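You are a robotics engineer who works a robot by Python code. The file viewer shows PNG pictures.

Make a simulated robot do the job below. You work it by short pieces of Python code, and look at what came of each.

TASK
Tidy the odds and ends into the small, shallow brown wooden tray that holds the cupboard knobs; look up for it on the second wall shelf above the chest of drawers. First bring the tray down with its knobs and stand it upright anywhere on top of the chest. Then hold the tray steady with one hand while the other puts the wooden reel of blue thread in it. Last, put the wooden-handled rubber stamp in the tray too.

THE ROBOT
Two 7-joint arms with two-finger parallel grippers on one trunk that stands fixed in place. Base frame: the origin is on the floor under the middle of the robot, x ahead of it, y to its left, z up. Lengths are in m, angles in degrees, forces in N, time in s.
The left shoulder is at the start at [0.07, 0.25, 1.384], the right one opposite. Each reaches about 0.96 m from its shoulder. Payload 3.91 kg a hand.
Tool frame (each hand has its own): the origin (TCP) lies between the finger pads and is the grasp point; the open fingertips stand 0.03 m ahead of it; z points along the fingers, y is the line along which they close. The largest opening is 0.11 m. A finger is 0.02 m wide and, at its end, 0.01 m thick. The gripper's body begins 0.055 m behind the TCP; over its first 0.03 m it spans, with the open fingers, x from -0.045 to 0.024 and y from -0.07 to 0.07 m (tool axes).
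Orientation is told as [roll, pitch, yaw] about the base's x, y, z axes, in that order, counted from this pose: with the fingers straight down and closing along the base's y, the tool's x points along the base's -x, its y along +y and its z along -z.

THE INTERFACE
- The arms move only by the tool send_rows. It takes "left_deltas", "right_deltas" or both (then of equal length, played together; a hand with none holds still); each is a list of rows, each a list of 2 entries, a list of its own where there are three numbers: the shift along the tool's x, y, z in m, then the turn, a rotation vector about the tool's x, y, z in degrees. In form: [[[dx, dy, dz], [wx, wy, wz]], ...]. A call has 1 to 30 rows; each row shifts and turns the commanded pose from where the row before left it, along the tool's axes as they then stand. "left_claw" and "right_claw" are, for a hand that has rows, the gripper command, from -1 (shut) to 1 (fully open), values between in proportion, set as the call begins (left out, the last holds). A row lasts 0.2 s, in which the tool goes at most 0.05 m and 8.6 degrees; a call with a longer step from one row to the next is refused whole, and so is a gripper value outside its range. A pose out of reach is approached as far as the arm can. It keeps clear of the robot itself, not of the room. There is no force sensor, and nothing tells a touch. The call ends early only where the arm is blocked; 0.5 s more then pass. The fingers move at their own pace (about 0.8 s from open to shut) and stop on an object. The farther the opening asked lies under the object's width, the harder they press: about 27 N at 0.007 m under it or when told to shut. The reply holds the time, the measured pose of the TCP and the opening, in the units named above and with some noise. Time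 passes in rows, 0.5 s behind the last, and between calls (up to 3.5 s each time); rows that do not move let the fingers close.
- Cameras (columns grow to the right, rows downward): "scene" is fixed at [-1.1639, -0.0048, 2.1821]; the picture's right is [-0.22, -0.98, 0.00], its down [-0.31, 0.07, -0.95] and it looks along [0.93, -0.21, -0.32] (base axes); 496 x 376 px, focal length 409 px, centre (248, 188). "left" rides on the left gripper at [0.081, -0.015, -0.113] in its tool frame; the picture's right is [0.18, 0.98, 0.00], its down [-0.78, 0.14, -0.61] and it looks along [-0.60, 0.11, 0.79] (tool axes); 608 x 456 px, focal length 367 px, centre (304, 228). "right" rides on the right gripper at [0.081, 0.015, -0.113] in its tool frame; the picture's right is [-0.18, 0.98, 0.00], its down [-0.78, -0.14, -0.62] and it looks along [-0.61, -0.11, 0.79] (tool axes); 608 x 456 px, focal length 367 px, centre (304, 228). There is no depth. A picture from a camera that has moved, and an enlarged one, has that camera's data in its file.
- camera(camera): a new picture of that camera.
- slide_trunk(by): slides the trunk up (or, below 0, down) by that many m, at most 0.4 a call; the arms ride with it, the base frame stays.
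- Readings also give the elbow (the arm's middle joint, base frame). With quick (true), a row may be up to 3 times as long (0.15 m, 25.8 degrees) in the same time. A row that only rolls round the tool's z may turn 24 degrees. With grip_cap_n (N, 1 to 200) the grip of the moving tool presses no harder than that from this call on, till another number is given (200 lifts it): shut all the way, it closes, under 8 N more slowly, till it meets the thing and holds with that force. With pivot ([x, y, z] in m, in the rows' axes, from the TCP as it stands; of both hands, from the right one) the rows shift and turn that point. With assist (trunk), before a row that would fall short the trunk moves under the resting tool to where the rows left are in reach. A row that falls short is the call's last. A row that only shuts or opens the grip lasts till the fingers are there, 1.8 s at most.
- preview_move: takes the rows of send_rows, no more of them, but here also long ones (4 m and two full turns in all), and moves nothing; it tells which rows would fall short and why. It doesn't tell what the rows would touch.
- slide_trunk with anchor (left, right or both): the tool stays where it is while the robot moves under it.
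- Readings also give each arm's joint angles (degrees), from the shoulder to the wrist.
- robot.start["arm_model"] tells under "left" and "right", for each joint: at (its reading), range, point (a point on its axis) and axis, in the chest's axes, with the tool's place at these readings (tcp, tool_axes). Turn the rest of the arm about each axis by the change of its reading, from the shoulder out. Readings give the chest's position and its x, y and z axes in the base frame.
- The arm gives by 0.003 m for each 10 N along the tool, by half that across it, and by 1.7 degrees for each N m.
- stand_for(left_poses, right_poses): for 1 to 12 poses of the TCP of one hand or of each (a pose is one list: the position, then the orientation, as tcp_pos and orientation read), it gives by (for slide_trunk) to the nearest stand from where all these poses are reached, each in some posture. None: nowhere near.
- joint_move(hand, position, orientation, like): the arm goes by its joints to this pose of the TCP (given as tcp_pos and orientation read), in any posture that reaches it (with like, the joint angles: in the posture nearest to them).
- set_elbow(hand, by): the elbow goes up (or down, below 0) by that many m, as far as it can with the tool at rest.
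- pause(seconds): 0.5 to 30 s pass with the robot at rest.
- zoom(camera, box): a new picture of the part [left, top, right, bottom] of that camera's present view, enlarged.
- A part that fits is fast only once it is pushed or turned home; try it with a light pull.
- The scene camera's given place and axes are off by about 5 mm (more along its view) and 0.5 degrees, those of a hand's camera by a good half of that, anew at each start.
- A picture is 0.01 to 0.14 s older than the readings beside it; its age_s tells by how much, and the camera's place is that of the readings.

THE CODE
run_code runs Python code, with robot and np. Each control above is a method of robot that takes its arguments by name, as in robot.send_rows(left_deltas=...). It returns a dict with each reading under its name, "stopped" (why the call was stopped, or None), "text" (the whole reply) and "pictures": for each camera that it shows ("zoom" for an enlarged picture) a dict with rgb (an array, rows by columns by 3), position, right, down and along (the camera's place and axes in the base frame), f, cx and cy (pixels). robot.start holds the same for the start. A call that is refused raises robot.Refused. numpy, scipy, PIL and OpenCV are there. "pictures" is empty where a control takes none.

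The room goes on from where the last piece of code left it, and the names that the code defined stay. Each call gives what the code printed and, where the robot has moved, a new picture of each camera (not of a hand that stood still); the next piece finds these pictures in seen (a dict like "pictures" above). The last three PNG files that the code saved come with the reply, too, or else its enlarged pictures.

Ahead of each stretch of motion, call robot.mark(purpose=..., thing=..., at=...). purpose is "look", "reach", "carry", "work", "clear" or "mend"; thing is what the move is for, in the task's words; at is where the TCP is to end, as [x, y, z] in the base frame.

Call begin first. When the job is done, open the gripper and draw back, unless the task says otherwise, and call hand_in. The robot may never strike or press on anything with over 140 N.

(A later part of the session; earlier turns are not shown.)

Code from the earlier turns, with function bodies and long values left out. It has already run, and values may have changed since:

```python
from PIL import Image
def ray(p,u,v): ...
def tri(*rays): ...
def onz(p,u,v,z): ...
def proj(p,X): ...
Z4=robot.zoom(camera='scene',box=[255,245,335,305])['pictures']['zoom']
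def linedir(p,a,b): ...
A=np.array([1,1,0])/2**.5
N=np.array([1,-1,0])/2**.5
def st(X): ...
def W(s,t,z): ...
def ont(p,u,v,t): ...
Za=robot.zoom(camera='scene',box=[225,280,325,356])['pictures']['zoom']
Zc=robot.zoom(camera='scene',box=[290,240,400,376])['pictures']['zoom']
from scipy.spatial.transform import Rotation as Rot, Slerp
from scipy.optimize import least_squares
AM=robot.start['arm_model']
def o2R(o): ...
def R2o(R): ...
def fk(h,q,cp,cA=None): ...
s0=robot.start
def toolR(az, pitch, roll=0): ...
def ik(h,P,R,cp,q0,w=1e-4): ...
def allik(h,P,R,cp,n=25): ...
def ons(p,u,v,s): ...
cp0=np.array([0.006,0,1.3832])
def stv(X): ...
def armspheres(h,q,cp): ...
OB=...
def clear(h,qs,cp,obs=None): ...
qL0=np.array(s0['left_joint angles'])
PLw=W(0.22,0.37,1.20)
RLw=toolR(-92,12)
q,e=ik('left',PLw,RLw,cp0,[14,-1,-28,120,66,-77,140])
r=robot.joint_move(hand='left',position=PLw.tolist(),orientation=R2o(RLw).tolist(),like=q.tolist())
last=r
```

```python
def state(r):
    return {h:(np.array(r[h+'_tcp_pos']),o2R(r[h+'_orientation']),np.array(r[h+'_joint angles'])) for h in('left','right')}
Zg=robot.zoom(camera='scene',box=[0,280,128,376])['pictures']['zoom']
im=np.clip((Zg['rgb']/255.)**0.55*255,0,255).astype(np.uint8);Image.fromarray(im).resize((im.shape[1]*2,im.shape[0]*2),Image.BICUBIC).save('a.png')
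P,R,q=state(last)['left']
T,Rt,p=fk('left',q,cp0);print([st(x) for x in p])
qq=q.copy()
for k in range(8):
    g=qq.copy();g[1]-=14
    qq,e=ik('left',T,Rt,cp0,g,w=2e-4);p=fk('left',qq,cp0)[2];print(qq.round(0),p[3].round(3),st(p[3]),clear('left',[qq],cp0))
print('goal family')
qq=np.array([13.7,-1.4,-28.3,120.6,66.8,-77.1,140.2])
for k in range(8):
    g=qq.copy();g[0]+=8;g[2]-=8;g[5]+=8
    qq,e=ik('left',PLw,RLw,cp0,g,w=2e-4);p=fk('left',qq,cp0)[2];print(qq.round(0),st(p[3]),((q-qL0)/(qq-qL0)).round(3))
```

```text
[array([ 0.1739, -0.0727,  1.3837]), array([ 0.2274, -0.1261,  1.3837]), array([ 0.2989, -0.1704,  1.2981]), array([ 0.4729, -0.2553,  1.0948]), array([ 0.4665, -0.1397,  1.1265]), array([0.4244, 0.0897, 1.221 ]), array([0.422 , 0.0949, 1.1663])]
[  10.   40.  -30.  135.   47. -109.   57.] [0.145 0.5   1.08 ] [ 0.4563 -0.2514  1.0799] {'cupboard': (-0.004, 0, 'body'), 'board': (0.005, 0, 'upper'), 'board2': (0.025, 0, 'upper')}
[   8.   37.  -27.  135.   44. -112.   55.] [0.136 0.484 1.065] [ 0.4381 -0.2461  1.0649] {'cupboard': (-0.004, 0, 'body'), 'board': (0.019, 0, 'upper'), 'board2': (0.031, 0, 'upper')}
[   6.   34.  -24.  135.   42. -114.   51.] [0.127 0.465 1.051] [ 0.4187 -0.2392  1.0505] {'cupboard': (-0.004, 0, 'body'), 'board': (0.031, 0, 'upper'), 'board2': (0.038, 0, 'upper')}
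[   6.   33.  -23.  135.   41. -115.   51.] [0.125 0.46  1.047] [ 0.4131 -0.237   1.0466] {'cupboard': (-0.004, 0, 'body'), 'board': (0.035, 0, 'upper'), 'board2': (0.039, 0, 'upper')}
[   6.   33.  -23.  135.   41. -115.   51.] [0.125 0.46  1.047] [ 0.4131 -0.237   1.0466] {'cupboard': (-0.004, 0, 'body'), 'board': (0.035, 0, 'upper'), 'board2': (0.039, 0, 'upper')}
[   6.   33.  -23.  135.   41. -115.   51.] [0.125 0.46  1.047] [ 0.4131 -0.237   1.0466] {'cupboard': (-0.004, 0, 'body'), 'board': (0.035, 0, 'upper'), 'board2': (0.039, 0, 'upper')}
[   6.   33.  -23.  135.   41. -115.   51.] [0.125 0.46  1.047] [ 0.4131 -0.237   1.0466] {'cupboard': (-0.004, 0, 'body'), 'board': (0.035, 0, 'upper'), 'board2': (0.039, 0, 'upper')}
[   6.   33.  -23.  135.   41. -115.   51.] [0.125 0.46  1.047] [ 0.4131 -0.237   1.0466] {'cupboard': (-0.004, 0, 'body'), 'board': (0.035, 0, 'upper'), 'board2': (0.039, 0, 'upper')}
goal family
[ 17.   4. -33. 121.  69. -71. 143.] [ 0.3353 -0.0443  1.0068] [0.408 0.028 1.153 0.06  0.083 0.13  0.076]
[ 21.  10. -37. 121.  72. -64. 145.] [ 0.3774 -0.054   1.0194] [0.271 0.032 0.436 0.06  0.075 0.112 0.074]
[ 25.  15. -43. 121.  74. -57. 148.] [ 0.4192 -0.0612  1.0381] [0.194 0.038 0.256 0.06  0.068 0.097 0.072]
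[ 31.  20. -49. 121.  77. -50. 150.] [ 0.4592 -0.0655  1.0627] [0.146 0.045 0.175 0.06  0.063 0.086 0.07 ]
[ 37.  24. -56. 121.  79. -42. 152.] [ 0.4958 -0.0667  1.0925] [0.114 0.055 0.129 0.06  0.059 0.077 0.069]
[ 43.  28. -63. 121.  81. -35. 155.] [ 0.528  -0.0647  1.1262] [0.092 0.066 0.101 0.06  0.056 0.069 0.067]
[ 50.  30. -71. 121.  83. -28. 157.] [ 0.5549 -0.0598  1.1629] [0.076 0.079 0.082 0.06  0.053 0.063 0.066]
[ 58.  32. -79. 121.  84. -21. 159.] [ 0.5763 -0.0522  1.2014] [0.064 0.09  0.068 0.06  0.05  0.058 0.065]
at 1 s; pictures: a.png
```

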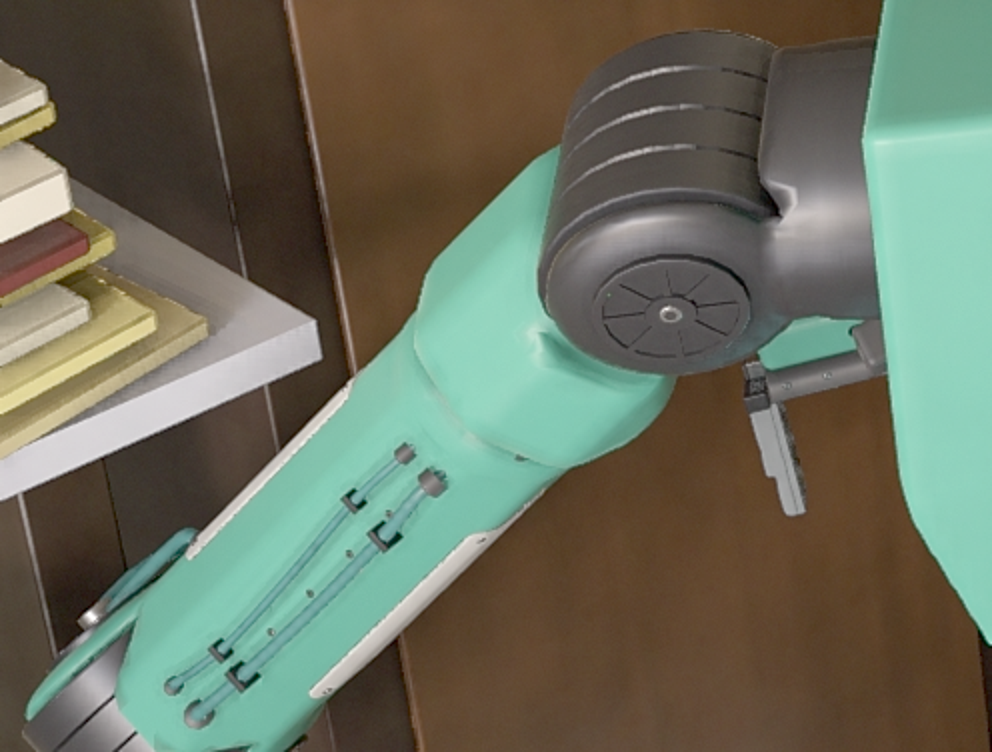

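```python
robot.mark(purpose='mend',thing='left elbow away from the cupboard',at=last['left_tcp_pos'] if isinstance(last['left_tcp_pos'],list) else np.array(last['left_tcp_pos']).tolist())
r=robot.set_elbow(hand='left',by=-0.04);last=r
print(r['text']);print(st(r['left_elbow']))
```

```text
time: 1.9
left_tcp_pos: [0.3701, 0.219, 1.0294]
left_orientation: [-5.9, -1.3, 4.1]
left_width: 0.1101
left_joint angles: [7.4, 36.3, -25.7, 134.6, 43.9, -112.0, 53.7]
left_elbow: [0.1301, 0.4797, 1.0633]
right_tcp_pos: [0.6004, -0.2517, 1.3755]
right_orientation: [0.0, 0.1, 0.0]
right_width: 0.1101
right_joint angles: [98.7, 43.5, -74.9, 93.5, -82.0, 110.5, -127.6]
right_elbow: [0.3637, -0.5112, 1.437]
trunk travel left (down, up): [-0.818, 0.122]
chest position: [0.0036, -0.0008, 1.3839]
chest axes: [[1.0, -0.0001, -0.0029], [0.0001, 1.0, 0.0005], [0.0029, -0.0005, 1.0]]
[ 0.4312 -0.2472  1.0633]
at 2 s; pictures: scene
```

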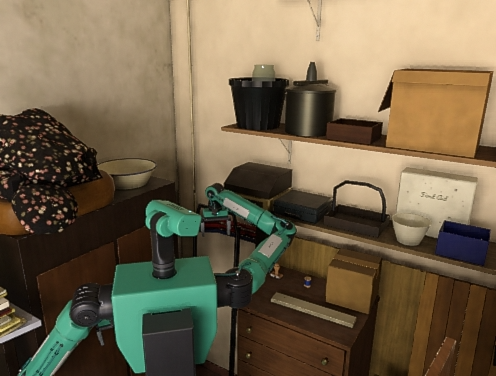

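```python
def mkrows(P0,R0,poses):
    rows=[];P,R=np.array(P0),np.array(R0)
    for P1,R1 in poses:
        d=R.T@(P1-P);w=np.degrees(Rot.from_matrix(R.T@R1).as_rotvec())
        rows.append([d.round(5).tolist(),w.round(3).tolist()]);P,R=P1,R1
    return rows
def path(keys,n=None,vmax=0.04,wmax=7.5,ease=True):
    # keys: list of (P,R); smooth path through them, sampled to rows
    from scipy.interpolate import PchipInterpolator
    from scipy.spatial.transform import RotationSpline
    Ps=np.array([k[0] for k in keys]);Rs=Rot.from_matrix(np.array([k[1] for k in keys]))
    seg=[max(np.linalg.norm(Ps[i+1]-Ps[i])/vmax,np.degrees((Rs[i].inv()*Rs[i+1]).magnitude())/wmax,1e-3) for i in range(len(keys)-1)]
    u=np.r_[0,np.cumsum(seg)]
    if len(keys)>2: fP=PchipInterpolator(u,Ps)
    else: fP=lambda x:Ps[0]+np.outer(np.atleast_1d(x)/u[-1],Ps[1]-Ps[0])
    fR=Slerp(u,Rs)
    uu=np.linspace(0,u[-1],400);PP=fP(uu);RR=fR(uu)
    c=np.maximum(np.linalg.norm(np.diff(PP,axis=0),axis=1)/vmax,np.degrees((RR[:-1].inv()*RR[1:]).magnitude())/wmax);c=np.r_[0,np.cumsum(c+1e-9)]
    if n is None: n=int(np.ceil(c[-1]+(1.0 if ease else 0)))
    w=np.ones(n)
    if ease and n>=3: w[0]=0.55;w[-1]=0.45
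    x=np.interp(np.cumsum(w)/w.sum()*c[-1],c,uu);x[-1]=u[-1]
    return [(np.array(fP(np.array([xi]))[0]),fR(xi).as_matrix()) for xi in x]
def simq(h,q,poses,cp):
    qs=[]
    for P,R in poses:
        q,e=ik(h,P,R,cp,q,w=1e-3);qs.append(q)
        if e>0.02: print('  sim: short',st(P),round(e,3))
    return qs
P,R,q=state(last)['left']
PLw=W(0.19,0.34,1.20);RLw=toolR(-88,14)
pl=path([(P,R),(PLw,RLw)]);print(len(pl))
qs=simq('left',q,pl,cp0)
for qq in qs: print(qq.round(0),st(fk('left',qq,cp0)[2][3]),st(fk('left',qq,cp0)[2][5]))
print(clear('left',qs,cp0))
rows=mkrows(P,R,pl);print(robot.preview_move(left_deltas=rows)['text'])
```

```text
16
[   8.   34.  -25.  134.   46. -114.   57.] [ 0.4273 -0.2315  1.0531] [0.4271 0.0973 1.2238]
[  11.   32.  -25.  133.   52. -115.   65.] [ 0.43   -0.2109  1.0488] [0.4286 0.1108 1.2326]
[  13.   30.  -26.  132.   57. -115.   73.] [ 0.431  -0.1923  1.0452] [0.4296 0.123  1.2397]
[  14.   27.  -25.  131.   61. -115.   80.] [ 0.4251 -0.1734  1.0386] [0.4298 0.134  1.2454]
[  15.   23.  -24.  130.   64. -115.   86.] [ 0.4133 -0.1543  1.0301] [0.429  0.1438 1.2496]
[  14.   20.  -23.  129.   66. -115.   92.] [ 0.3976 -0.1356  1.0213] [0.4269 0.1525 1.2525]
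[  14.   16.  -22.  129.   67. -114.   98.] [ 0.3804 -0.1184  1.0136] [0.4233 0.1601 1.2542]
[  14.   12.  -21.  128.   68. -113.  104.] [ 0.3616 -0.1027  1.0071] [0.418  0.1669 1.2548]
[  13.    9.  -20.  128.   68. -111.  109.] [ 0.3411 -0.0885  1.0015] [0.4109 0.1729 1.2546]
[  12.    5.  -20.  128.   67. -109.  114.] [ 0.319  -0.0756  0.9971] [0.4019 0.1784 1.2538]
[  10.    2.  -20.  128.   66. -106.  119.] [ 0.2951 -0.0641  0.9939] [0.3908 0.1834 1.2524]
[   9.   -2.  -20.  128.   64. -103.  123.] [ 0.2695 -0.0538  0.992 ] [0.3776 0.1882 1.2508]
[   7.   -6.  -20.  128.   61. -100.  127.] [ 0.242  -0.0449  0.9918] [0.3623 0.1929 1.2491]
[  5. -10. -21. 129.  58. -96. 131.] [ 0.2127 -0.0373  0.9934] [0.3448 0.1977 1.2476]
[  2. -13. -23. 129.  54. -92. 135.] [ 0.1818 -0.0311  0.9973] [0.3252 0.2028 1.2464]
[  1. -15. -24. 129.  52. -91. 136.] [ 0.1674 -0.0287  0.9999] [0.3157 0.2052 1.246 ]
{'cupboard': (-0.0, 0, 'body'), 'board': (0.026, 1, 'upper'), 'board2': (0.038, 0, 'upper')}
every row is in reach
at 2 s; pictures: scene
```

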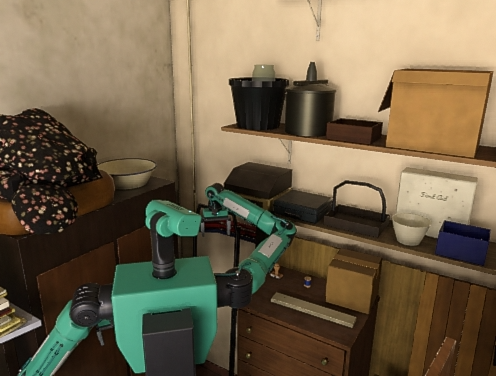

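```python
P,R,q=state(last)['left']
w0=P-R[:,2]*0.19;w1=PLw-RLw[:,2]*0.19
sl=Slerp([0,1],Rot.from_matrix([R,RLw]))
keys=[]
for u in np.linspace(0,1,7):
    Ru=sl(u).as_matrix();a=1-(1-u)**2.5
    a0,a1=stv(w0)[0],stv(w1)[0]
    wv=W(a0[0]+(a1[0]-a0[0])*a, a0[1]+(a1[1]-a0[1])*u, a0[2]+(a1[2]-a0[2])*u-0.02*np.sin(np.pi*u))
    keys.append((wv+Ru[:,2]*0.19,Ru))
pl=path(keys);print(len(pl))
qs=simq('left',q,pl,cp0)
for qq,pp in zip(qs,pl): print(qq.round(0),st(fk('left',qq,cp0)[2][3]),st(fk('left',qq,cp0)[2][5]),st(pp[0]))
print(clear('left',qs,cp0))
rows=mkrows(P,R,pl);print(robot.preview_move(left_deltas=rows)['text'])
```

```text
16
[   7.   34.  -26.  135.   45. -113.   57.] [ 0.4206 -0.2374  1.0509] [0.416  0.0935 1.2177] [0.3972 0.1116 1.0295]
[   5.   29.  -26.  135.   46. -115.   64.] [ 0.3976 -0.2218  1.034 ] [0.3993 0.101  1.2158] [0.3639 0.1211 1.0302]
[   5.   26.  -27.  135.   48. -115.   71.] [ 0.3791 -0.2089  1.0224] [0.385  0.1089 1.2128] [0.3334 0.1324 1.0314]
[   4.   22.  -27.  135.   49. -115.   77.] [ 0.3564 -0.1949  1.0108] [0.3718 0.1165 1.2109] [0.3049 0.1445 1.0353]
[   2.   17.  -27.  135.   50. -115.   83.] [ 0.3308 -0.1798  1.0005] [0.36   0.124  1.2106] [0.2788 0.1578 1.0421]
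[   1.   13.  -27.  135.   51. -115.   88.] [ 0.3052 -0.1639  0.9926] [0.351  0.1326 1.21  ] [0.2569 0.1733 1.0501]
[   0.    9.  -26.  134.   51. -114.   93.] [ 0.2794 -0.1481  0.9872] [0.3425 0.1405 1.2108] [0.2368 0.189  1.0606]
[  -1.    5.  -26.  134.   52. -113.   98.] [ 0.254  -0.133   0.9841] [0.3349 0.1475 1.2122] [0.2194 0.2048 1.0727]
[  -2.    1.  -25.  133.   52. -112.  103.] [ 0.23   -0.1167  0.9833] [0.3291 0.1553 1.2145] [0.2056 0.2221 1.0865]
[  -2.   -4.  -24.  133.   52. -110.  107.] [ 0.2073 -0.0994  0.9846] [0.3247 0.1634 1.2179] [0.1951 0.2403 1.1021]
[  -3.   -8.  -24.  132.   51. -108.  111.] [ 0.1854 -0.083   0.9878] [0.3208 0.1704 1.2216] [0.1872 0.2578 1.1186]
[  -3.  -11.  -23.  131.   51. -107.  116.] [ 0.1654 -0.0649  0.9928] [0.3184 0.1785 1.2265] [0.1829 0.2767 1.1364]
[  -3.  -15.  -22.  131.   50. -105.  120.] [ 0.1467 -0.047   0.9995] [0.3169 0.1862 1.2317] [0.1816 0.2952 1.1547]
[  -3.  -19.  -21.  130.   49. -102.  123.] [ 0.1292 -0.0296  1.0076] [0.3159 0.1936 1.237 ] [0.183  0.3133 1.1729]
[  -3.  -23.  -20.  129.   48. -100.  127.] [ 0.1132 -0.0115  1.0173] [0.3156 0.2015 1.243 ] [0.1872 0.3318 1.1915]
[ -2. -23. -20. 129.  48. -98. 130.] [ 0.1161 -0.0077  1.0177] [0.3157 0.2052 1.246 ] [0.19 0.34 1.2 ]
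{'cupboard': (0.011, 0, 'body'), 'board': (0.03, 0, 'upper'), 'board2': (0.038, 0, 'upper')}
every row is in reach
at 2 s; pictures: scene
```

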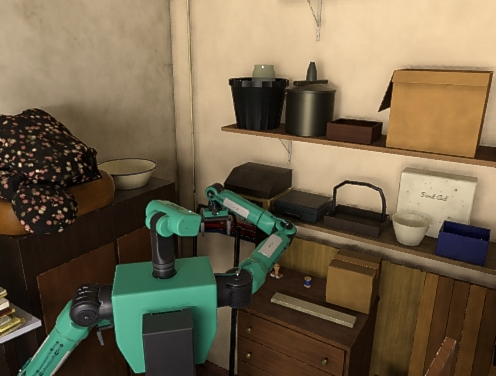

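```python
def rep(r):
    print('t',r['time'],'stopped:',r['stopped'],'chest',np.round(r['chest position'],3))
    for h in('left','right'):
        print(' ',h,'tcp(s,t,z)',st(r[h+'_tcp_pos']),'ori',r[h+'_orientation'],'w',r[h+'_width'],'q',r[h+'_joint angles'],'elbow',st(r[h+'_elbow']))
robot.mark(purpose='reach',thing='tray (left hand toward the chest, to steady it later)',at=PLw.round(3).tolist())
r=robot.send_rows(left_deltas=rows[:3]);last=r;rep(r)
```

```text
t 3.6 stopped: None chest [3.000e-03 1.000e-03 1.383e+00]
  left tcp(s,t,z) [0.3331 0.1312 1.0313] ori [-14.1, 10.5, 15.3] w 0.1101 q [11.3, 35.5, -35.9, 136.0, 54.7, -105.7, 79.0] elbow [ 0.4427 -0.2282  1.057 ]
  right tcp(s,t,z) [0.2471 0.6027 1.3752] ori [0.0, 0.1, 0.0] w 0.1101 q [98.9, 43.4, -74.9, 93.4, -81.9, 110.6, -127.7] elbow [-0.0989  0.6191  1.4355]
at 4 s; pictures: scene, left
```

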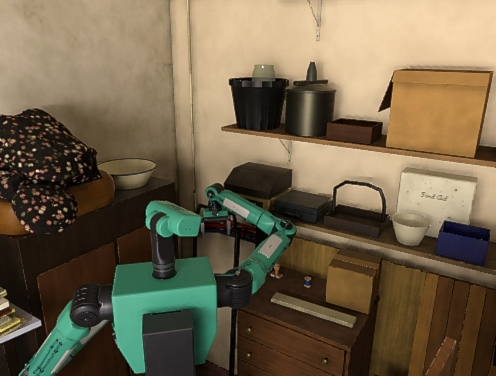

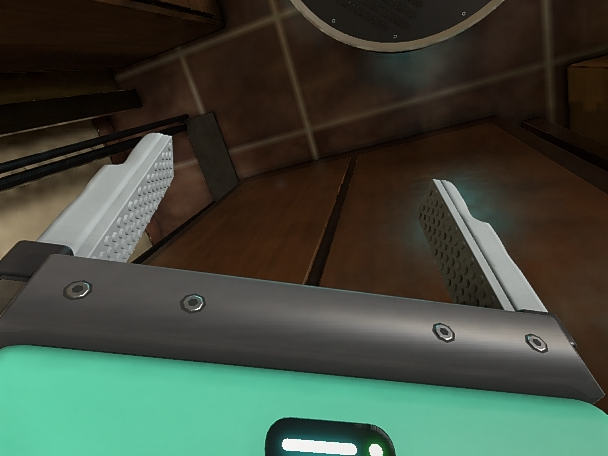

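```python
def ik2(h,P,R,cp,q0,marg=9,hold2=None,w=1e-3):
    rg=np.array(AM[h]['range'],float);q0=np.clip(np.array(q0,float),rg[:,0]+.01,rg[:,1]-.01)
    def f(q):
        T,Rt,_=fk(h,q,cp)
        lim=np.maximum(0,np.maximum(rg[:,0]+marg-q,q-rg[:,1]+marg))
        return np.r_[(T-P)*30,Rot.from_matrix(Rt@R.T).as_rotvec()*6,(q-q0)*w,lim*0.01,0 if hold2 is None else (q[1]-hold2)*0.005]
    r=least_squares(f,q0,bounds=(rg[:,0],rg[:,1]),max_nfev=60)
    return r.x,np.linalg.norm(r.fun[:6])/3
def sim2(h,q,poses,cp,show=True,**k):
    qs=[]
    for P,R in poses:
        q,e=ik2(h,P,R,cp,q,**k);qs.append(q)
        if show:
            p=fk(h,q,cp)[2];print(q.round(0),'el',st(p[3]).round(3),'wr',st(p[5]).round(3),'tcp',st(P).round(3),'SHORT' if e>0.02 else '')
    return qs
P,R,q=state(last)['left']
print(stv(R.T))
w0=P-R[:,2]*0.19
def wkeys(w0,R0,w1,R1,n=5):
    sl=Slerp([0,1],Rot.from_matrix([R0,R1]));return [(w0+(w1-w0)*u+sl(u).as_matrix()[:,2]*0.19,sl(u).as_matrix()) for u in np.linspace(0,1,n)]
R1=Rot.from_rotvec(A*np.radians(-36)).as_matrix()@R;print(stv(R1.T))
w1=w0+W(-0.03,0.0,-0.01)
pl=path(wkeys(w0,R,w1,R1))
qs=sim2('left',q,pl,cp0);print(clear('left',qs,cp0))
qs=sim2('left',q,pl,cp0,hold2=36);print(clear('left',qs,cp0))
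```

```text
[[-0.8540862  -0.48716217  0.18223553]
 [ 0.44196833 -0.86445744 -0.23953566]
 [-0.27422756  0.12404177 -0.95363142]]
[[-0.8540862  -0.50123783 -0.1389151 ]
 [ 0.44196833 -0.55856523 -0.70190375]
 [-0.27422756  0.66088238 -0.6985941 ]]
[  11.   35.  -36.  136.   53. -102.   77.] el [ 0.438 -0.225  1.058] wr [0.382 0.108 1.212] tcp [0.33  0.144 1.032] 
[ 10.  34. -36. 136.  50. -96.  75.] el [ 0.429 -0.224  1.052] wr [0.376 0.108 1.209] tcp [0.324 0.166 1.036] 
[  8.  32. -36. 136.  47. -90.  72.] el [ 0.42  -0.222  1.046] wr [0.37  0.108 1.207] tcp [0.318 0.187 1.043] 
[  7.  31. -35. 136.  45. -84.  70.] el [ 0.41  -0.221  1.04 ] wr [0.364 0.108 1.205] tcp [0.312 0.207 1.052] 
[  6.  30. -35. 137.  43. -78.  68.] el [ 0.399 -0.22   1.034] wr [0.358 0.108 1.203] tcp [0.306 0.225 1.064] 
[  6.  29. -35. 137.  42. -76.  66.] el [ 0.394 -0.219  1.032] wr [0.355 0.108 1.202] tcp [0.303 0.233 1.07 ] 
{'cupboard': (0.015, 0, 'fore'), 'board': (0.021, 0, 'upper'), 'board2': (0.038, 0, 'upper')}
[  12.   36.  -37.  136.   53. -101.   78.] el [ 0.445 -0.226  1.062] wr [0.382 0.108 1.212] tcp [0.33  0.144 1.032] 
[ 12.  36. -38. 136.  51. -94.  77.] el [ 0.444 -0.225  1.062] wr [0.376 0.108 1.209] tcp [0.324 0.166 1.036] 
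[ 12.  36. -40. 136.  48. -87.  76.] el [ 0.444 -0.225  1.062] wr [0.37  0.108 1.207] tcp [0.318 0.187 1.043] 
[ 12.  36. -41. 136.  46. -80.  75.] el [ 0.444 -0.224  1.062] wr [0.364 0.108 1.205] tcp [0.312 0.207 1.052] 
[ 12.  36. -42. 137.  44. -73.  74.] el [ 0.444 -0.224  1.062] wr [0.358 0.108 1.203] tcp [0.306 0.225 1.064] 
[ 12.  36. -43. 137.  42. -69.  74.] el [ 0.446 -0.223  1.062] wr [0.355 0.108 1.202] tcp [0.303 0.233 1.07 ] 
{'cupboard': (0.009, 0, 'fore'), 'board': (0.017, 5, 'upper'), 'board2': (0.036, 0, 'upper')}
at 4 s; pictures: none, as the robot has not moved
```

```python
r=robot.send_rows(left_deltas=mkrows(P,R,pl));last=r;rep(r)
```

```text
t 5.3 stopped: None chest [0.005 0.    1.383]
  left tcp(s,t,z) [0.3017 0.2349 1.0722] ori [-44.7, -8.1, 14.7] w 0.1101 q [8.2, 31.1, -37.7, 137.4, 41.4, -74.4, 69.5] elbow [ 0.411  -0.2204  1.0377]
  right tcp(s,t,z) [0.2472 0.6019 1.3742] ori [0.0, 0.1, 0.0] w 0.1101 q [98.7, 43.5, -74.9, 93.5, -82.0, 110.5, -127.7] elbow [-0.0991  0.6221  1.4351]
at 5 s; pictures: scene, left
```

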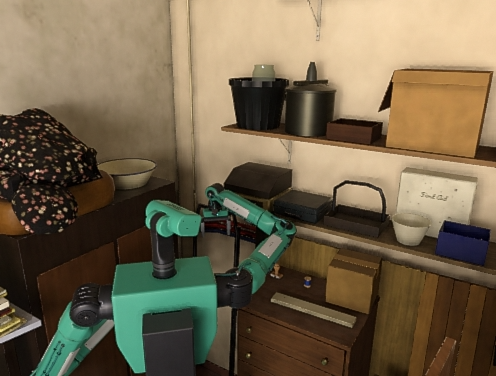

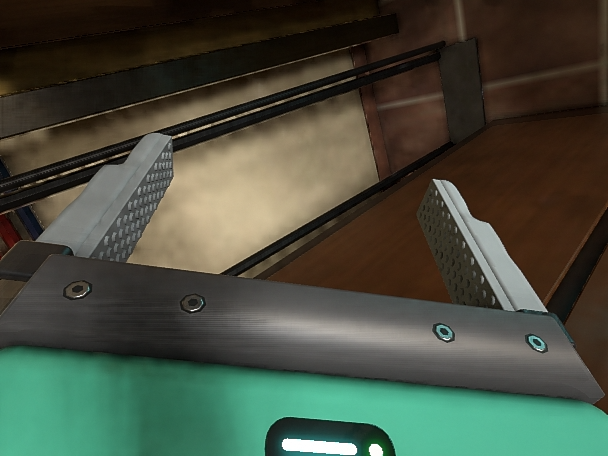

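```python
P,R,q=state(last)['left']
w0=P-R[:,2]*0.19
PLw=W(0.215,0.365,1.19);RLw=toolR(-82,14)
w1=PLw-RLw[:,2]*0.19
pl=path(wkeys(w0,R,w1,RLw))
qs=sim2('left',q,pl,cp0);print(clear('left',qs,cp0))
qs=sim2('left',q,pl,cp0,hold2=31);print(clear('left',qs,cp0))
```

```text
[  8.  29. -37. 137.  43. -75.  72.] el [ 0.406 -0.209  1.035] wr [0.351 0.114 1.207] tcp [0.296 0.238 1.075] 
[  8.  27. -37. 136.  44. -77.  77.] el [ 0.394 -0.198  1.027] wr [0.349 0.122 1.21 ] tcp [0.285 0.245 1.08 ] 
[  8.  24. -36. 135.  46. -78.  82.] el [ 0.382 -0.185  1.019] wr [0.347 0.129 1.212] tcp [0.275 0.252 1.085] 
[  8.  21. -35. 135.  48. -79.  87.] el [ 0.37  -0.173  1.012] wr [0.346 0.137 1.214] tcp [0.266 0.26  1.092] 
[  7.  18. -34. 134.  49. -80.  92.] el [ 0.357 -0.16   1.006] wr [0.344 0.146 1.216] tcp [0.258 0.268 1.099] 
[  7.  15. -33. 133.  51. -81.  97.] el [ 0.343 -0.147  1.001] wr [0.343 0.153 1.218] tcp [0.25  0.277 1.107] 
[  7.  13. -32. 132.  51. -82. 102.] el [ 0.328 -0.134  0.996] wr [0.34  0.161 1.22 ] tcp [0.242 0.286 1.116] 
[  6.  10. -31. 132.  52. -82. 107.] el [ 0.312 -0.122  0.992] wr [0.338 0.168 1.222] tcp [0.235 0.294 1.125] 
[  6.   7. -30. 131.  53. -82. 112.] el [ 0.297 -0.108  0.99 ] wr [0.336 0.176 1.224] tcp [0.229 0.305 1.135] 
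[  6.   4. -29. 130.  53. -83. 118.] el [ 0.281 -0.095  0.988] wr [0.334 0.184 1.226] tcp [0.224 0.315 1.145] 
[  6.   1. -28. 129.  53. -82. 123.] el [ 0.265 -0.082  0.987] wr [0.332 0.191 1.229] tcp [0.22  0.326 1.155] 
[  5.  -2. -27. 128.  53. -82. 128.] el [ 0.248 -0.069  0.988] wr [0.33  0.199 1.23 ] tcp [0.218 0.337 1.165] 
[  5.  -5. -27. 127.  52. -82. 132.] el [ 0.231 -0.056  0.989] wr [0.329 0.206 1.233] tcp [0.216 0.348 1.175] 
[  5.  -9. -26. 126.  51. -81. 137.] el [ 0.215 -0.042  0.992] wr [0.327 0.214 1.235] tcp [0.215 0.36  1.185] 
[  4. -10. -25. 126.  51. -81. 140.] el [ 0.207 -0.036  0.994] wr [0.326 0.218 1.236] tcp [0.215 0.365 1.19 ] 
{'cupboard': (0.04, 0, 'upper'), 'board': (0.04, 0, 'upper'), 'board2': (0.047, 0, 'upper')}
[  9.  31. -39. 137.  43. -74.  74.] el [ 0.417 -0.21   1.041] wr [0.351 0.114 1.207] tcp [0.296 0.238 1.075] 
[ 12.  30. -41. 136.  45. -73.  81.] el [ 0.424 -0.201  1.043] wr [0.349 0.122 1.21 ] tcp [0.285 0.245 1.08 ] 
[ 14.  30. -43. 135.  47. -72.  88.] el [ 0.432 -0.191  1.046] wr [0.347 0.129 1.212] tcp [0.275 0.252 1.085] 
[ 16.  30. -45. 135.  50. -70.  96.] el [ 0.442 -0.181  1.05 ] wr [0.346 0.137 1.214] tcp [0.266 0.26  1.092] 
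[ 19.  30. -47. 134.  52. -67. 103.] el [ 0.451 -0.171  1.054] wr [0.344 0.146 1.216] tcp [0.258 0.268 1.099] 
[ 21.  30. -49. 133.  54. -65. 110.] el [ 0.46  -0.16   1.059] wr [0.343 0.153 1.218] tcp [0.25  0.277 1.107] 
[ 24.  30. -51. 132.  55. -61. 118.] el [ 0.469 -0.15   1.065] wr [0.34  0.161 1.22 ] tcp [0.242 0.286 1.116] 
[ 26.  30. -53. 132.  57. -58. 125.] el [ 0.478 -0.141  1.071] wr [0.338 0.168 1.222] tcp [0.235 0.294 1.125] 
[ 29.  30. -55. 131.  58. -54. 133.] el [ 0.487 -0.13   1.078] wr [0.336 0.176 1.224] tcp [0.229 0.305 1.135] 
[ 31.  30. -58. 130.  58. -50. 141.] el [ 0.496 -0.119  1.087] wr [0.334 0.184 1.226] tcp [0.224 0.315 1.145] 
[ 34.  30. -60. 129.  58. -46. 149.] el [ 0.505 -0.109  1.095] wr [0.332 0.191 1.229] tcp [0.22  0.326 1.155] 
[ 37.  30. -62. 128.  58. -42. 158.] el [ 0.513 -0.098  1.104] wr [0.33  0.199 1.23 ] tcp [0.218 0.337 1.165] 
[ 36.  28. -61. 127.  57. -41. 163.] el [ 0.504 -0.09   1.096] wr [0.329 0.206 1.232] tcp [0.216 0.348 1.175] 
[ 30.  23. -54. 126.  58. -46. 165.] el [ 0.466 -0.084  1.065] wr [0.327 0.214 1.235] tcp [0.215 0.36  1.185] 
[ 27.  20. -51. 126.  57. -48. 165.] el [ 0.446 -0.08   1.051] wr [0.326 0.218 1.236] tcp [0.215 0.365 1.19 ] 
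{'cupboard': (-0.06, 10, 'upper'), 'board': (0.012, 9, 'upper'), 'board2': (0.045, 0, 'upper')}
at 5 s; pictures: none, as the robot has not moved
```

```python
rows=mkrows(P,R,pl)
r=robot.send_rows(left_deltas=rows[:6]);last=r;rep(r)
if r['stopped'] is None and st(r['left_elbow'])[0]<0.385:
    r=robot.send_rows(left_deltas=rows[6:]);last=r;rep(r)
```

```text
t 7.0 stopped: None chest [ 0.004 -0.002  1.383]
  left tcp(s,t,z) [0.2517 0.2763 1.1056] ori [-49.5, 27.5, 29.6] w 0.1101 q [7.0, 16.1, -32.6, 133.3, 51.1, -80.5, 96.6] elbow [ 0.3452 -0.1525  1.0007]
  right tcp(s,t,z) [0.2468 0.6019 1.3756] ori [0.1, 0.1, 0.0] w 0.1101 q [98.7, 43.5, -74.9, 93.5, -81.9, 110.5, -127.7] elbow [-0.0991  0.6221  1.4351]
t 9.2 stopped: None chest [ 0.004 -0.002  1.383]
  left tcp(s,t,z) [0.2176 0.3615 1.1873] ori [-0.4, 76.3, 97.6] w 0.1101 q [4.4, -8.6, -25.2, 126.4, 52.1, -80.4, 139.6] elbow [ 0.2113 -0.0447  0.9903]
  right tcp(s,t,z) [0.2467 0.6018 1.3753] ori [0.0, 0.1, 0.0] w 0.1101 q [98.7, 43.5, -74.9, 93.5, -82.0, 110.5, -127.6] elbow [-0.0991  0.6221  1.4351]
at 9 s; pictures: scene, left
```

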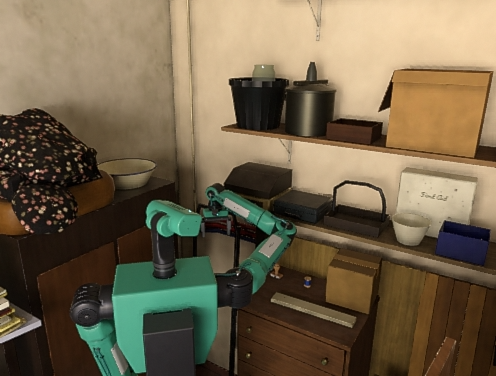

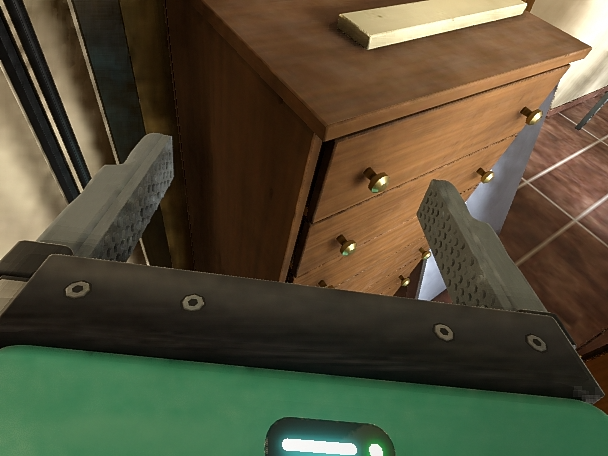

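```python
L1=seen['left']
print('stick fl bottom',tri(ray(L1,367,50),ray(Za,229,106)),'stick fl top',tri(ray(L1,367,36),ray(Za,229,91)),'stick bl top',tri(ray(L1,338,15),ray(Za,256,61)))
print('chest fr',tri(ray(L1,591,47),ray(Zc,264,298)))
robot.mark(purpose='reach',thing='brown wooden tray on the second shelf',at=[0.6,-0.25,1.48])
r=robot.slide_trunk(by=0.11);last=r;rep(r)
```

```text
stick fl bottom (array([ 0.38169019, -0.45712258,  1.09415303]), [0.0015110339553511193, 0.0015110339553511124]) stick fl top (array([ 0.38601376, -0.45820426,  1.10816393]), [0.0022623624425489805, 0.002262362442549083]) stick bl top (array([ 0.42557367, -0.49540505,  1.10881959]), [0.0012981678874537518, 0.0012981678874532437])
chest fr (array([ 0.02546837, -0.67877095,  1.08863982]), [0.0023265777608456294, 0.0023265777608455244])
t 11.1 stopped: None chest [ 0.005 -0.002  1.492]
  left tcp(s,t,z) [0.2167 0.3635 1.2959] ori [0.6, 76.5, 98.6] w 0.1101 q [4.4, -8.6, -25.3, 126.3, 52.3, -80.0, 139.8] elbow [ 0.2129 -0.0439  1.1006]
  right tcp(s,t,z) [0.2459 0.6022 1.4838] ori [0.1, 0.2, 0.0] w 0.1101 q [98.7, 43.5, -74.8, 93.6, -82.0, 110.6, -127.6] elbow [-0.1015  0.6228  1.5456]
at 11 s; pictures: scene, right, left
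```

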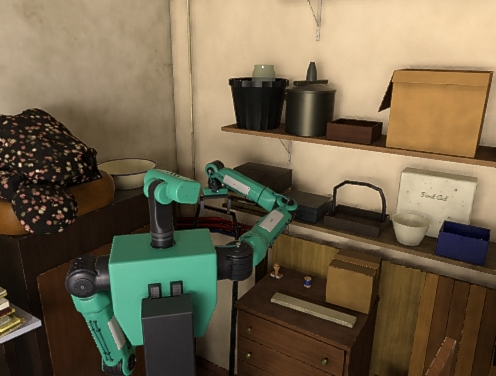

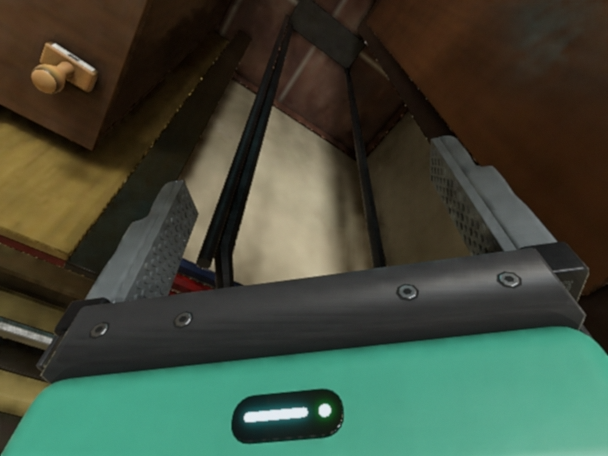

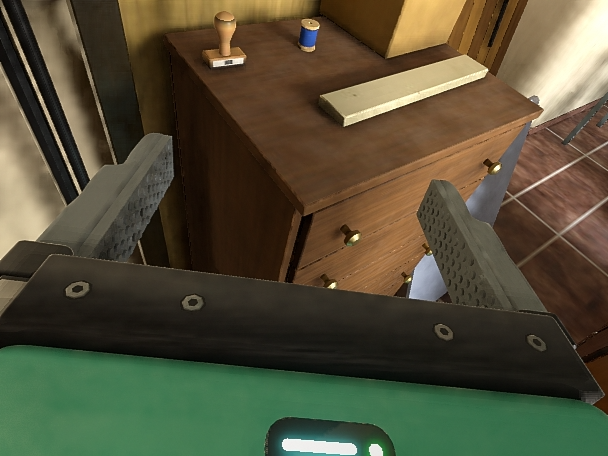

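```python
L2=seen['left'];R1p=seen['right']
LZ1=robot.zoom(camera='left',box=[160,0,360,150])['pictures']['zoom']
LZ2=robot.zoom(camera='left',box=[270,0,570,225])['pictures']['zoom']
RZ1=robot.zoom(camera='right',box=[0,0,200,150])['pictures']['zoom']
```

```text
at 11 s; pictures: 041_zoom.png, 042_zoom.png, 043_zoom.png
```

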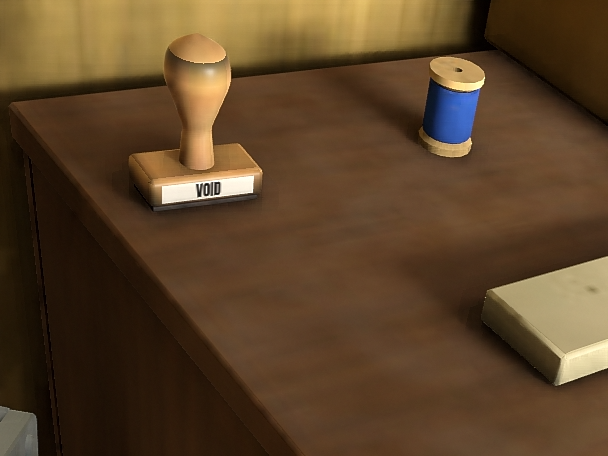

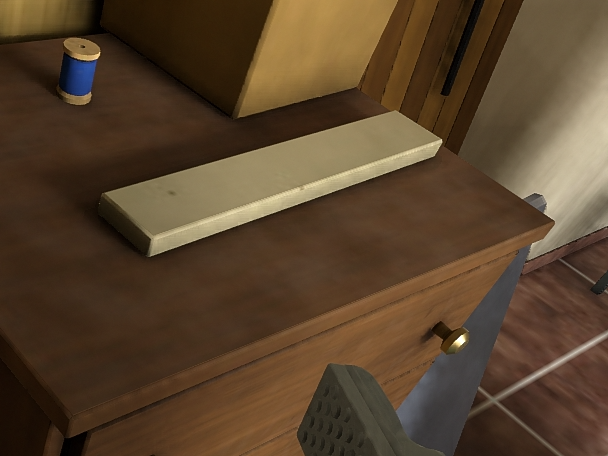

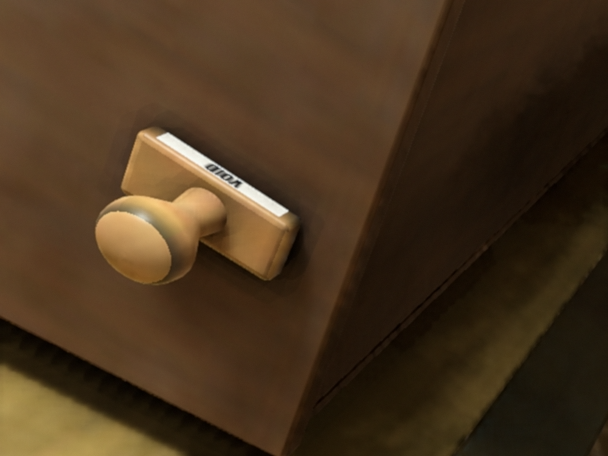

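```python
def T_(n,*rs):
    x,e=tri(*rs);print(n,st(x),np.round(e,4));return x
T_('VOID',ray(LZ1,208,190),ray(RZ1,224,176),ray(Z4,124,196))
T_('VOID hands',ray(LZ1,208,190),ray(RZ1,224,176))
T_('stamp knob centre',ray(LZ1,198,66),ray(RZ1,146,240),ray(Z4,136,131))
T_('stamp knob centre hands',ray(LZ1,198,66),ray(RZ1,146,240))
T_('stamp neck base',ray(LZ1,197,163),ray(RZ1,205,211))
T_('chest back-left',ray(LZ1,12,103),ray(RZ1,283,456))
T_('reel top',ray(LZ1,458,70),ray(Z4,327,208))
T_('chest fl',ray(L1,326,128),ray(L2,304,204))
zc=1.091
for n,p,uv in [('fl',LZ2,(70,417)),('fr',LZ2,(553,221)),('bl',LZ1,(12,103)),('left',LZ1,(300,455)),('stick fl',LZ2,(148,257)),('stick bl',LZ2,(98,211)),('stick fr',LZ2,(436,156)),('box fl',LZ2,(235,118)),('box bl',LZ2,(100,27)),('box fr',LZ2,(357,87)),('stamp fl',LZ1,(154,211)),('stamp fr',LZ1,(258,198)),('reel front',LZ1,(448,158))]:
    print(n,st(onz(p,*uv,zc)))
```

```text
VOID [0.029 0.787 1.103] [0.0021 0.0057 0.0056]
VOID hands [0.0234 0.7959 1.097 ] [0.0012 0.0012]
stamp knob centre [0.0281 0.8007 1.1562] [0.002  0.0045 0.0045]
stamp knob centre hands [0.0239 0.8076 1.1526] [0.0015 0.0015]
stamp neck base [0.0221 0.8114 1.103 ] [0.0016 0.0016]
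chest back-left [0.0774 0.9173 1.0895] [0.0012 0.0012]
reel top [-0.1363  0.8056  1.1347] [0.0022 0.0022]
chest fl [0.0667 0.5118 1.0768] [0.0013 0.0013]
fl [0.078 0.501 1.091]
fr [-0.4649  0.5016  1.091 ]
bl [0.0773 0.914  1.091 ]
left [0.0778 0.6059 1.091 ]
stick fl [-0.0606  0.602   1.091 ]
stick bl [-0.0586  0.6612  1.091 ]
stick fr [-0.4401  0.6207  1.091 ]
box fl [-0.2751  0.7383  1.091 ]
box bl [-0.2548  0.9275  1.091 ]
box fr [-0.4678  0.7495  1.091 ]
stamp fl [0.0525 0.7948 1.091 ]
stamp fr [-0.0046  0.7911  1.091 ]
reel front [-0.1341  0.7989  1.091 ]
at 11 s; pictures: none, as the robot has not moved
```

```python
cpH=np.array([0.007,0,1.492])
P,R,q=state(last)['right']
Plook=W(-0.30,0.60,1.93);Rlook=toolR(-45,8)
w0=P-R[:,2]*0.19;w1=Plook-Rlook[:,2]*0.19
print('rot',np.degrees(Rot.from_matrix(R.T@Rlook).magnitude()))
pl=path(wkeys(w0,R,w1,Rlook,7))
qs=sim2('right',q,pl,cpH);print(clear('right',qs,cpH))
```

```text
rot 146.43702241384537
[ 108.   46.  -88.   95.  -76.  106. -132.] el [-0.124  0.618  1.585] wr [0.233 0.599 1.68 ] tcp [0.226 0.601 1.49 ] 
[ 118.   49.  -98.   99.  -72.  106. -137.] el [-0.154  0.606  1.621] wr [0.21  0.59  1.693] tcp [0.19  0.6   1.504] 
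[ 128.   50. -109.  102.  -69.  106. -144.] el [-0.181  0.59   1.656] wr [0.186 0.582 1.705] tcp [0.154 0.599 1.518] 
[ 139.   51. -120.  105.  -67.  106. -151.] el [-0.207  0.568  1.688] wr [0.162 0.574 1.717] tcp [0.118 0.599 1.534] 
[ 150.   50. -131.  107.  -66.  106. -159.] el [-0.232  0.541  1.718] wr [0.138 0.565 1.73 ] tcp [0.084 0.6   1.551] 
[ 158.   50. -138.  110.  -67.  108. -167.] el [-0.255  0.52   1.735] wr [0.114 0.556 1.742] tcp [0.05  0.601 1.569] 
[ 160.   54. -135.  112.  -71.  115. -172.] el [-0.279  0.52   1.719] wr [0.089 0.545 1.754] tcp [0.016 0.604 1.589] SHORT
[ 168.   53. -142.  116.  -73.  115. -172.] el [-0.299  0.498  1.733] wr [0.07  0.524 1.757] tcp [-0.016  0.606  1.61 ] SHORT
[ 170.   52. -144.  118.  -77.  115. -172.] el [-0.301  0.488  1.742] wr [0.068 0.512 1.752] tcp [-0.048  0.61   1.632] SHORT
[ 170.   50. -146.  119.  -81.  115. -172.] el [-0.293  0.483  1.752] wr [0.076 0.506 1.74 ] tcp [-0.078  0.613  1.655] SHORT
[ 170.   48. -147.  121.  -85.  115. -172.] el [-0.288  0.479  1.759] wr [0.082 0.499 1.732] tcp [-0.107  0.616  1.68 ] SHORT
[ 170.   48. -147.  122.  -89.  115. -172.] el [-0.284  0.477  1.763] wr [0.084 0.49  1.726] tcp [-0.134  0.619  1.705] SHORT
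[ 170.   47. -147.  123.  -94.  115. -172.] el [-0.282  0.475  1.766] wr [0.086 0.484 1.723] tcp [-0.158  0.622  1.73 ] SHORT
[ 170.   46. -147.  123.  -98.  115. -172.] el [-0.279  0.474  1.769] wr [0.088 0.48  1.721] tcp [-0.181  0.624  1.755] SHORT
[ 170.   46. -147.  123. -102.  115. -172.] el [-0.277  0.472  1.772] wr [0.09  0.478 1.721] tcp [-0.202  0.624  1.78 ] SHORT
[ 170.   46. -147.  123. -107.  115. -172.] el [-0.276  0.471  1.773] wr [0.091 0.479 1.723] tcp [-0.221  0.624  1.805] SHORT
[ 170.   46. -147.  122. -113.  115. -172.] el [-0.276  0.472  1.772] wr [0.091 0.484 1.728] tcp [-0.239  0.623  1.83 ] SHORT
[ 170.   46. -147.  120. -119.  115. -172.] el [-0.278  0.472  1.771] wr [0.091 0.492 1.735] tcp [-0.254  0.62   1.854] SHORT
[ 170.   47. -147.  118. -126.  115. -172.] el [-0.28   0.474  1.768] wr [0.088 0.503 1.743] tcp [-0.269  0.616  1.877] SHORT
[ 170.   48. -147.  116. -136.  115. -172.] el [-0.285  0.478  1.762] wr [0.083 0.518 1.754] tcp [-0.282  0.61   1.899] SHORT
[ 170.   49. -147.  113. -147.  115. -172.] el [-0.291  0.482  1.754] wr [0.075 0.537 1.765] tcp [-0.295  0.604  1.921] SHORT
[ 170.   50. -147.  112. -152.  115. -172.] el [-0.294  0.484  1.75 ] wr [0.07  0.547 1.77 ] tcp [-0.3   0.6   1.93] SHORT
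{'shelf1': (0.003, 18, 'tip'), 'shelf2': (-0.011, 19, 'tip')}
at 11 s; pictures: none, as the robot has not moved
```

```python
sols=allik('right',Plook,Rlook,cpH,n=30)
P,R,q=state(last)['right']
for s_ in sols: print(s_.round(0),np.abs(s_-q).max().round(0),np.linalg.norm(s_-q).round(0))
```

```text
[  56.  130.    5.   99.   82.  -79. -146.] elbow [-0.48  0.3   1.66]
[ 128.   19.   22.   99.  -48. -115.  123.] elbow [-0.02  0.53  1.74]
[ 131.   13.   27.   99.  -55. -109.  119.] elbow [0.   0.5  1.76]
[  41.  110.   38.   99.   64. -101. -153.] elbow [-0.45  0.43  1.62]
[   7.  104.   80.   99.   52. -112. -160.] elbow [-0.4   0.49  1.61]
[ 54. 147. -10.  99. -84.  62.  34.] elbow [-0.47  0.2   1.7 ]
[ 55. 146.  -9.  99. -85.  63.  34.] elbow [-0.47  0.21  1.7 ]
[  51.  119.   19.   99. -108.   92.   31.] elbow [-0.47  0.37  1.63]
[129.  17.  24.  99. 129. 113. -59.] elbow [-0.01  0.51  1.75]
[130.  15.  25.  99. 127. 111. -60.] elbow [-0.01  0.51  1.75]
[137.   3.  37.  99. 113.  98. -68.] elbow [0.03 0.43 1.8 ]
[143.  -4.  46.  99. 105.  89. -71.] elbow [0.04 0.38 1.82]
[153. -11.  58.  99.  96.  76. -74.] elbow [0.04 0.3  1.85]
[  23.  106.   61.   99. -123.  108.   23.] elbow [-0.42  0.47  1.61]
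[158. -14.  64.  99.  91.  70. -74.] elbow [0.03 0.27 1.86]
[  11.  104.   76.   99. -127.  111.   21.] elbow [-0.41  0.49  1.61]
[  -7.  104.   98.   99. -132.  115.   17.] elbow [-0.39  0.51  1.61]
[  -9.  104.   99.   99. -132.  115.   17.] elbow [-0.39  0.51  1.61]
[  56.  130.    5.   99.   82.  -79. -146.] 190.0 281.0
[ 128.   19.   22.   99.  -48. -115.  123.] 251.0 355.0
[ 131.   13.   27.   99.  -55. -109.  119.] 246.0 349.0
[  41.  110.   38.   99.   64. -101. -153.] 212.0 296.0
[   7.  104.   80.   99.   52. -112. -160.] 222.0 324.0
[ 54. 147. -10.  99. -84.  62.  34.] 162.0 213.0
[ 55. 146.  -9.  99. -85.  63.  34.] 162.0 213.0
[  51.  119.   19.   99. -108.   92.   31.] 158.0 207.0
[129.  17.  24.  99. 129. 113. -59.] 211.0 246.0
[130.  15.  25.  99. 127. 111. -60.] 209.0 245.0
[137.   3.  37.  99. 113.  98. -68.] 195.0 240.0
[143.  -4.  46.  99. 105.  89. -71.] 187.0 240.0
[153. -11.  58.  99.  96.  76. -74.] 178.0 244.0
[  23.  106.   61.   99. -123.  108.   23.] 150.0 229.0
[158. -14.  64.  99.  91.  70. -74.] 173.0 246.0
[  11.  104.   76.   99. -127.  111.   21.] 151.0 241.0
[  -7.  104.   98.   99. -132.  115.   17.] 173.0 261.0
[  -9.  104.   99.   99. -132.  115.   17.] 174.0 263.0
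at 11 s; pictures: none, as the robot has not moved
```

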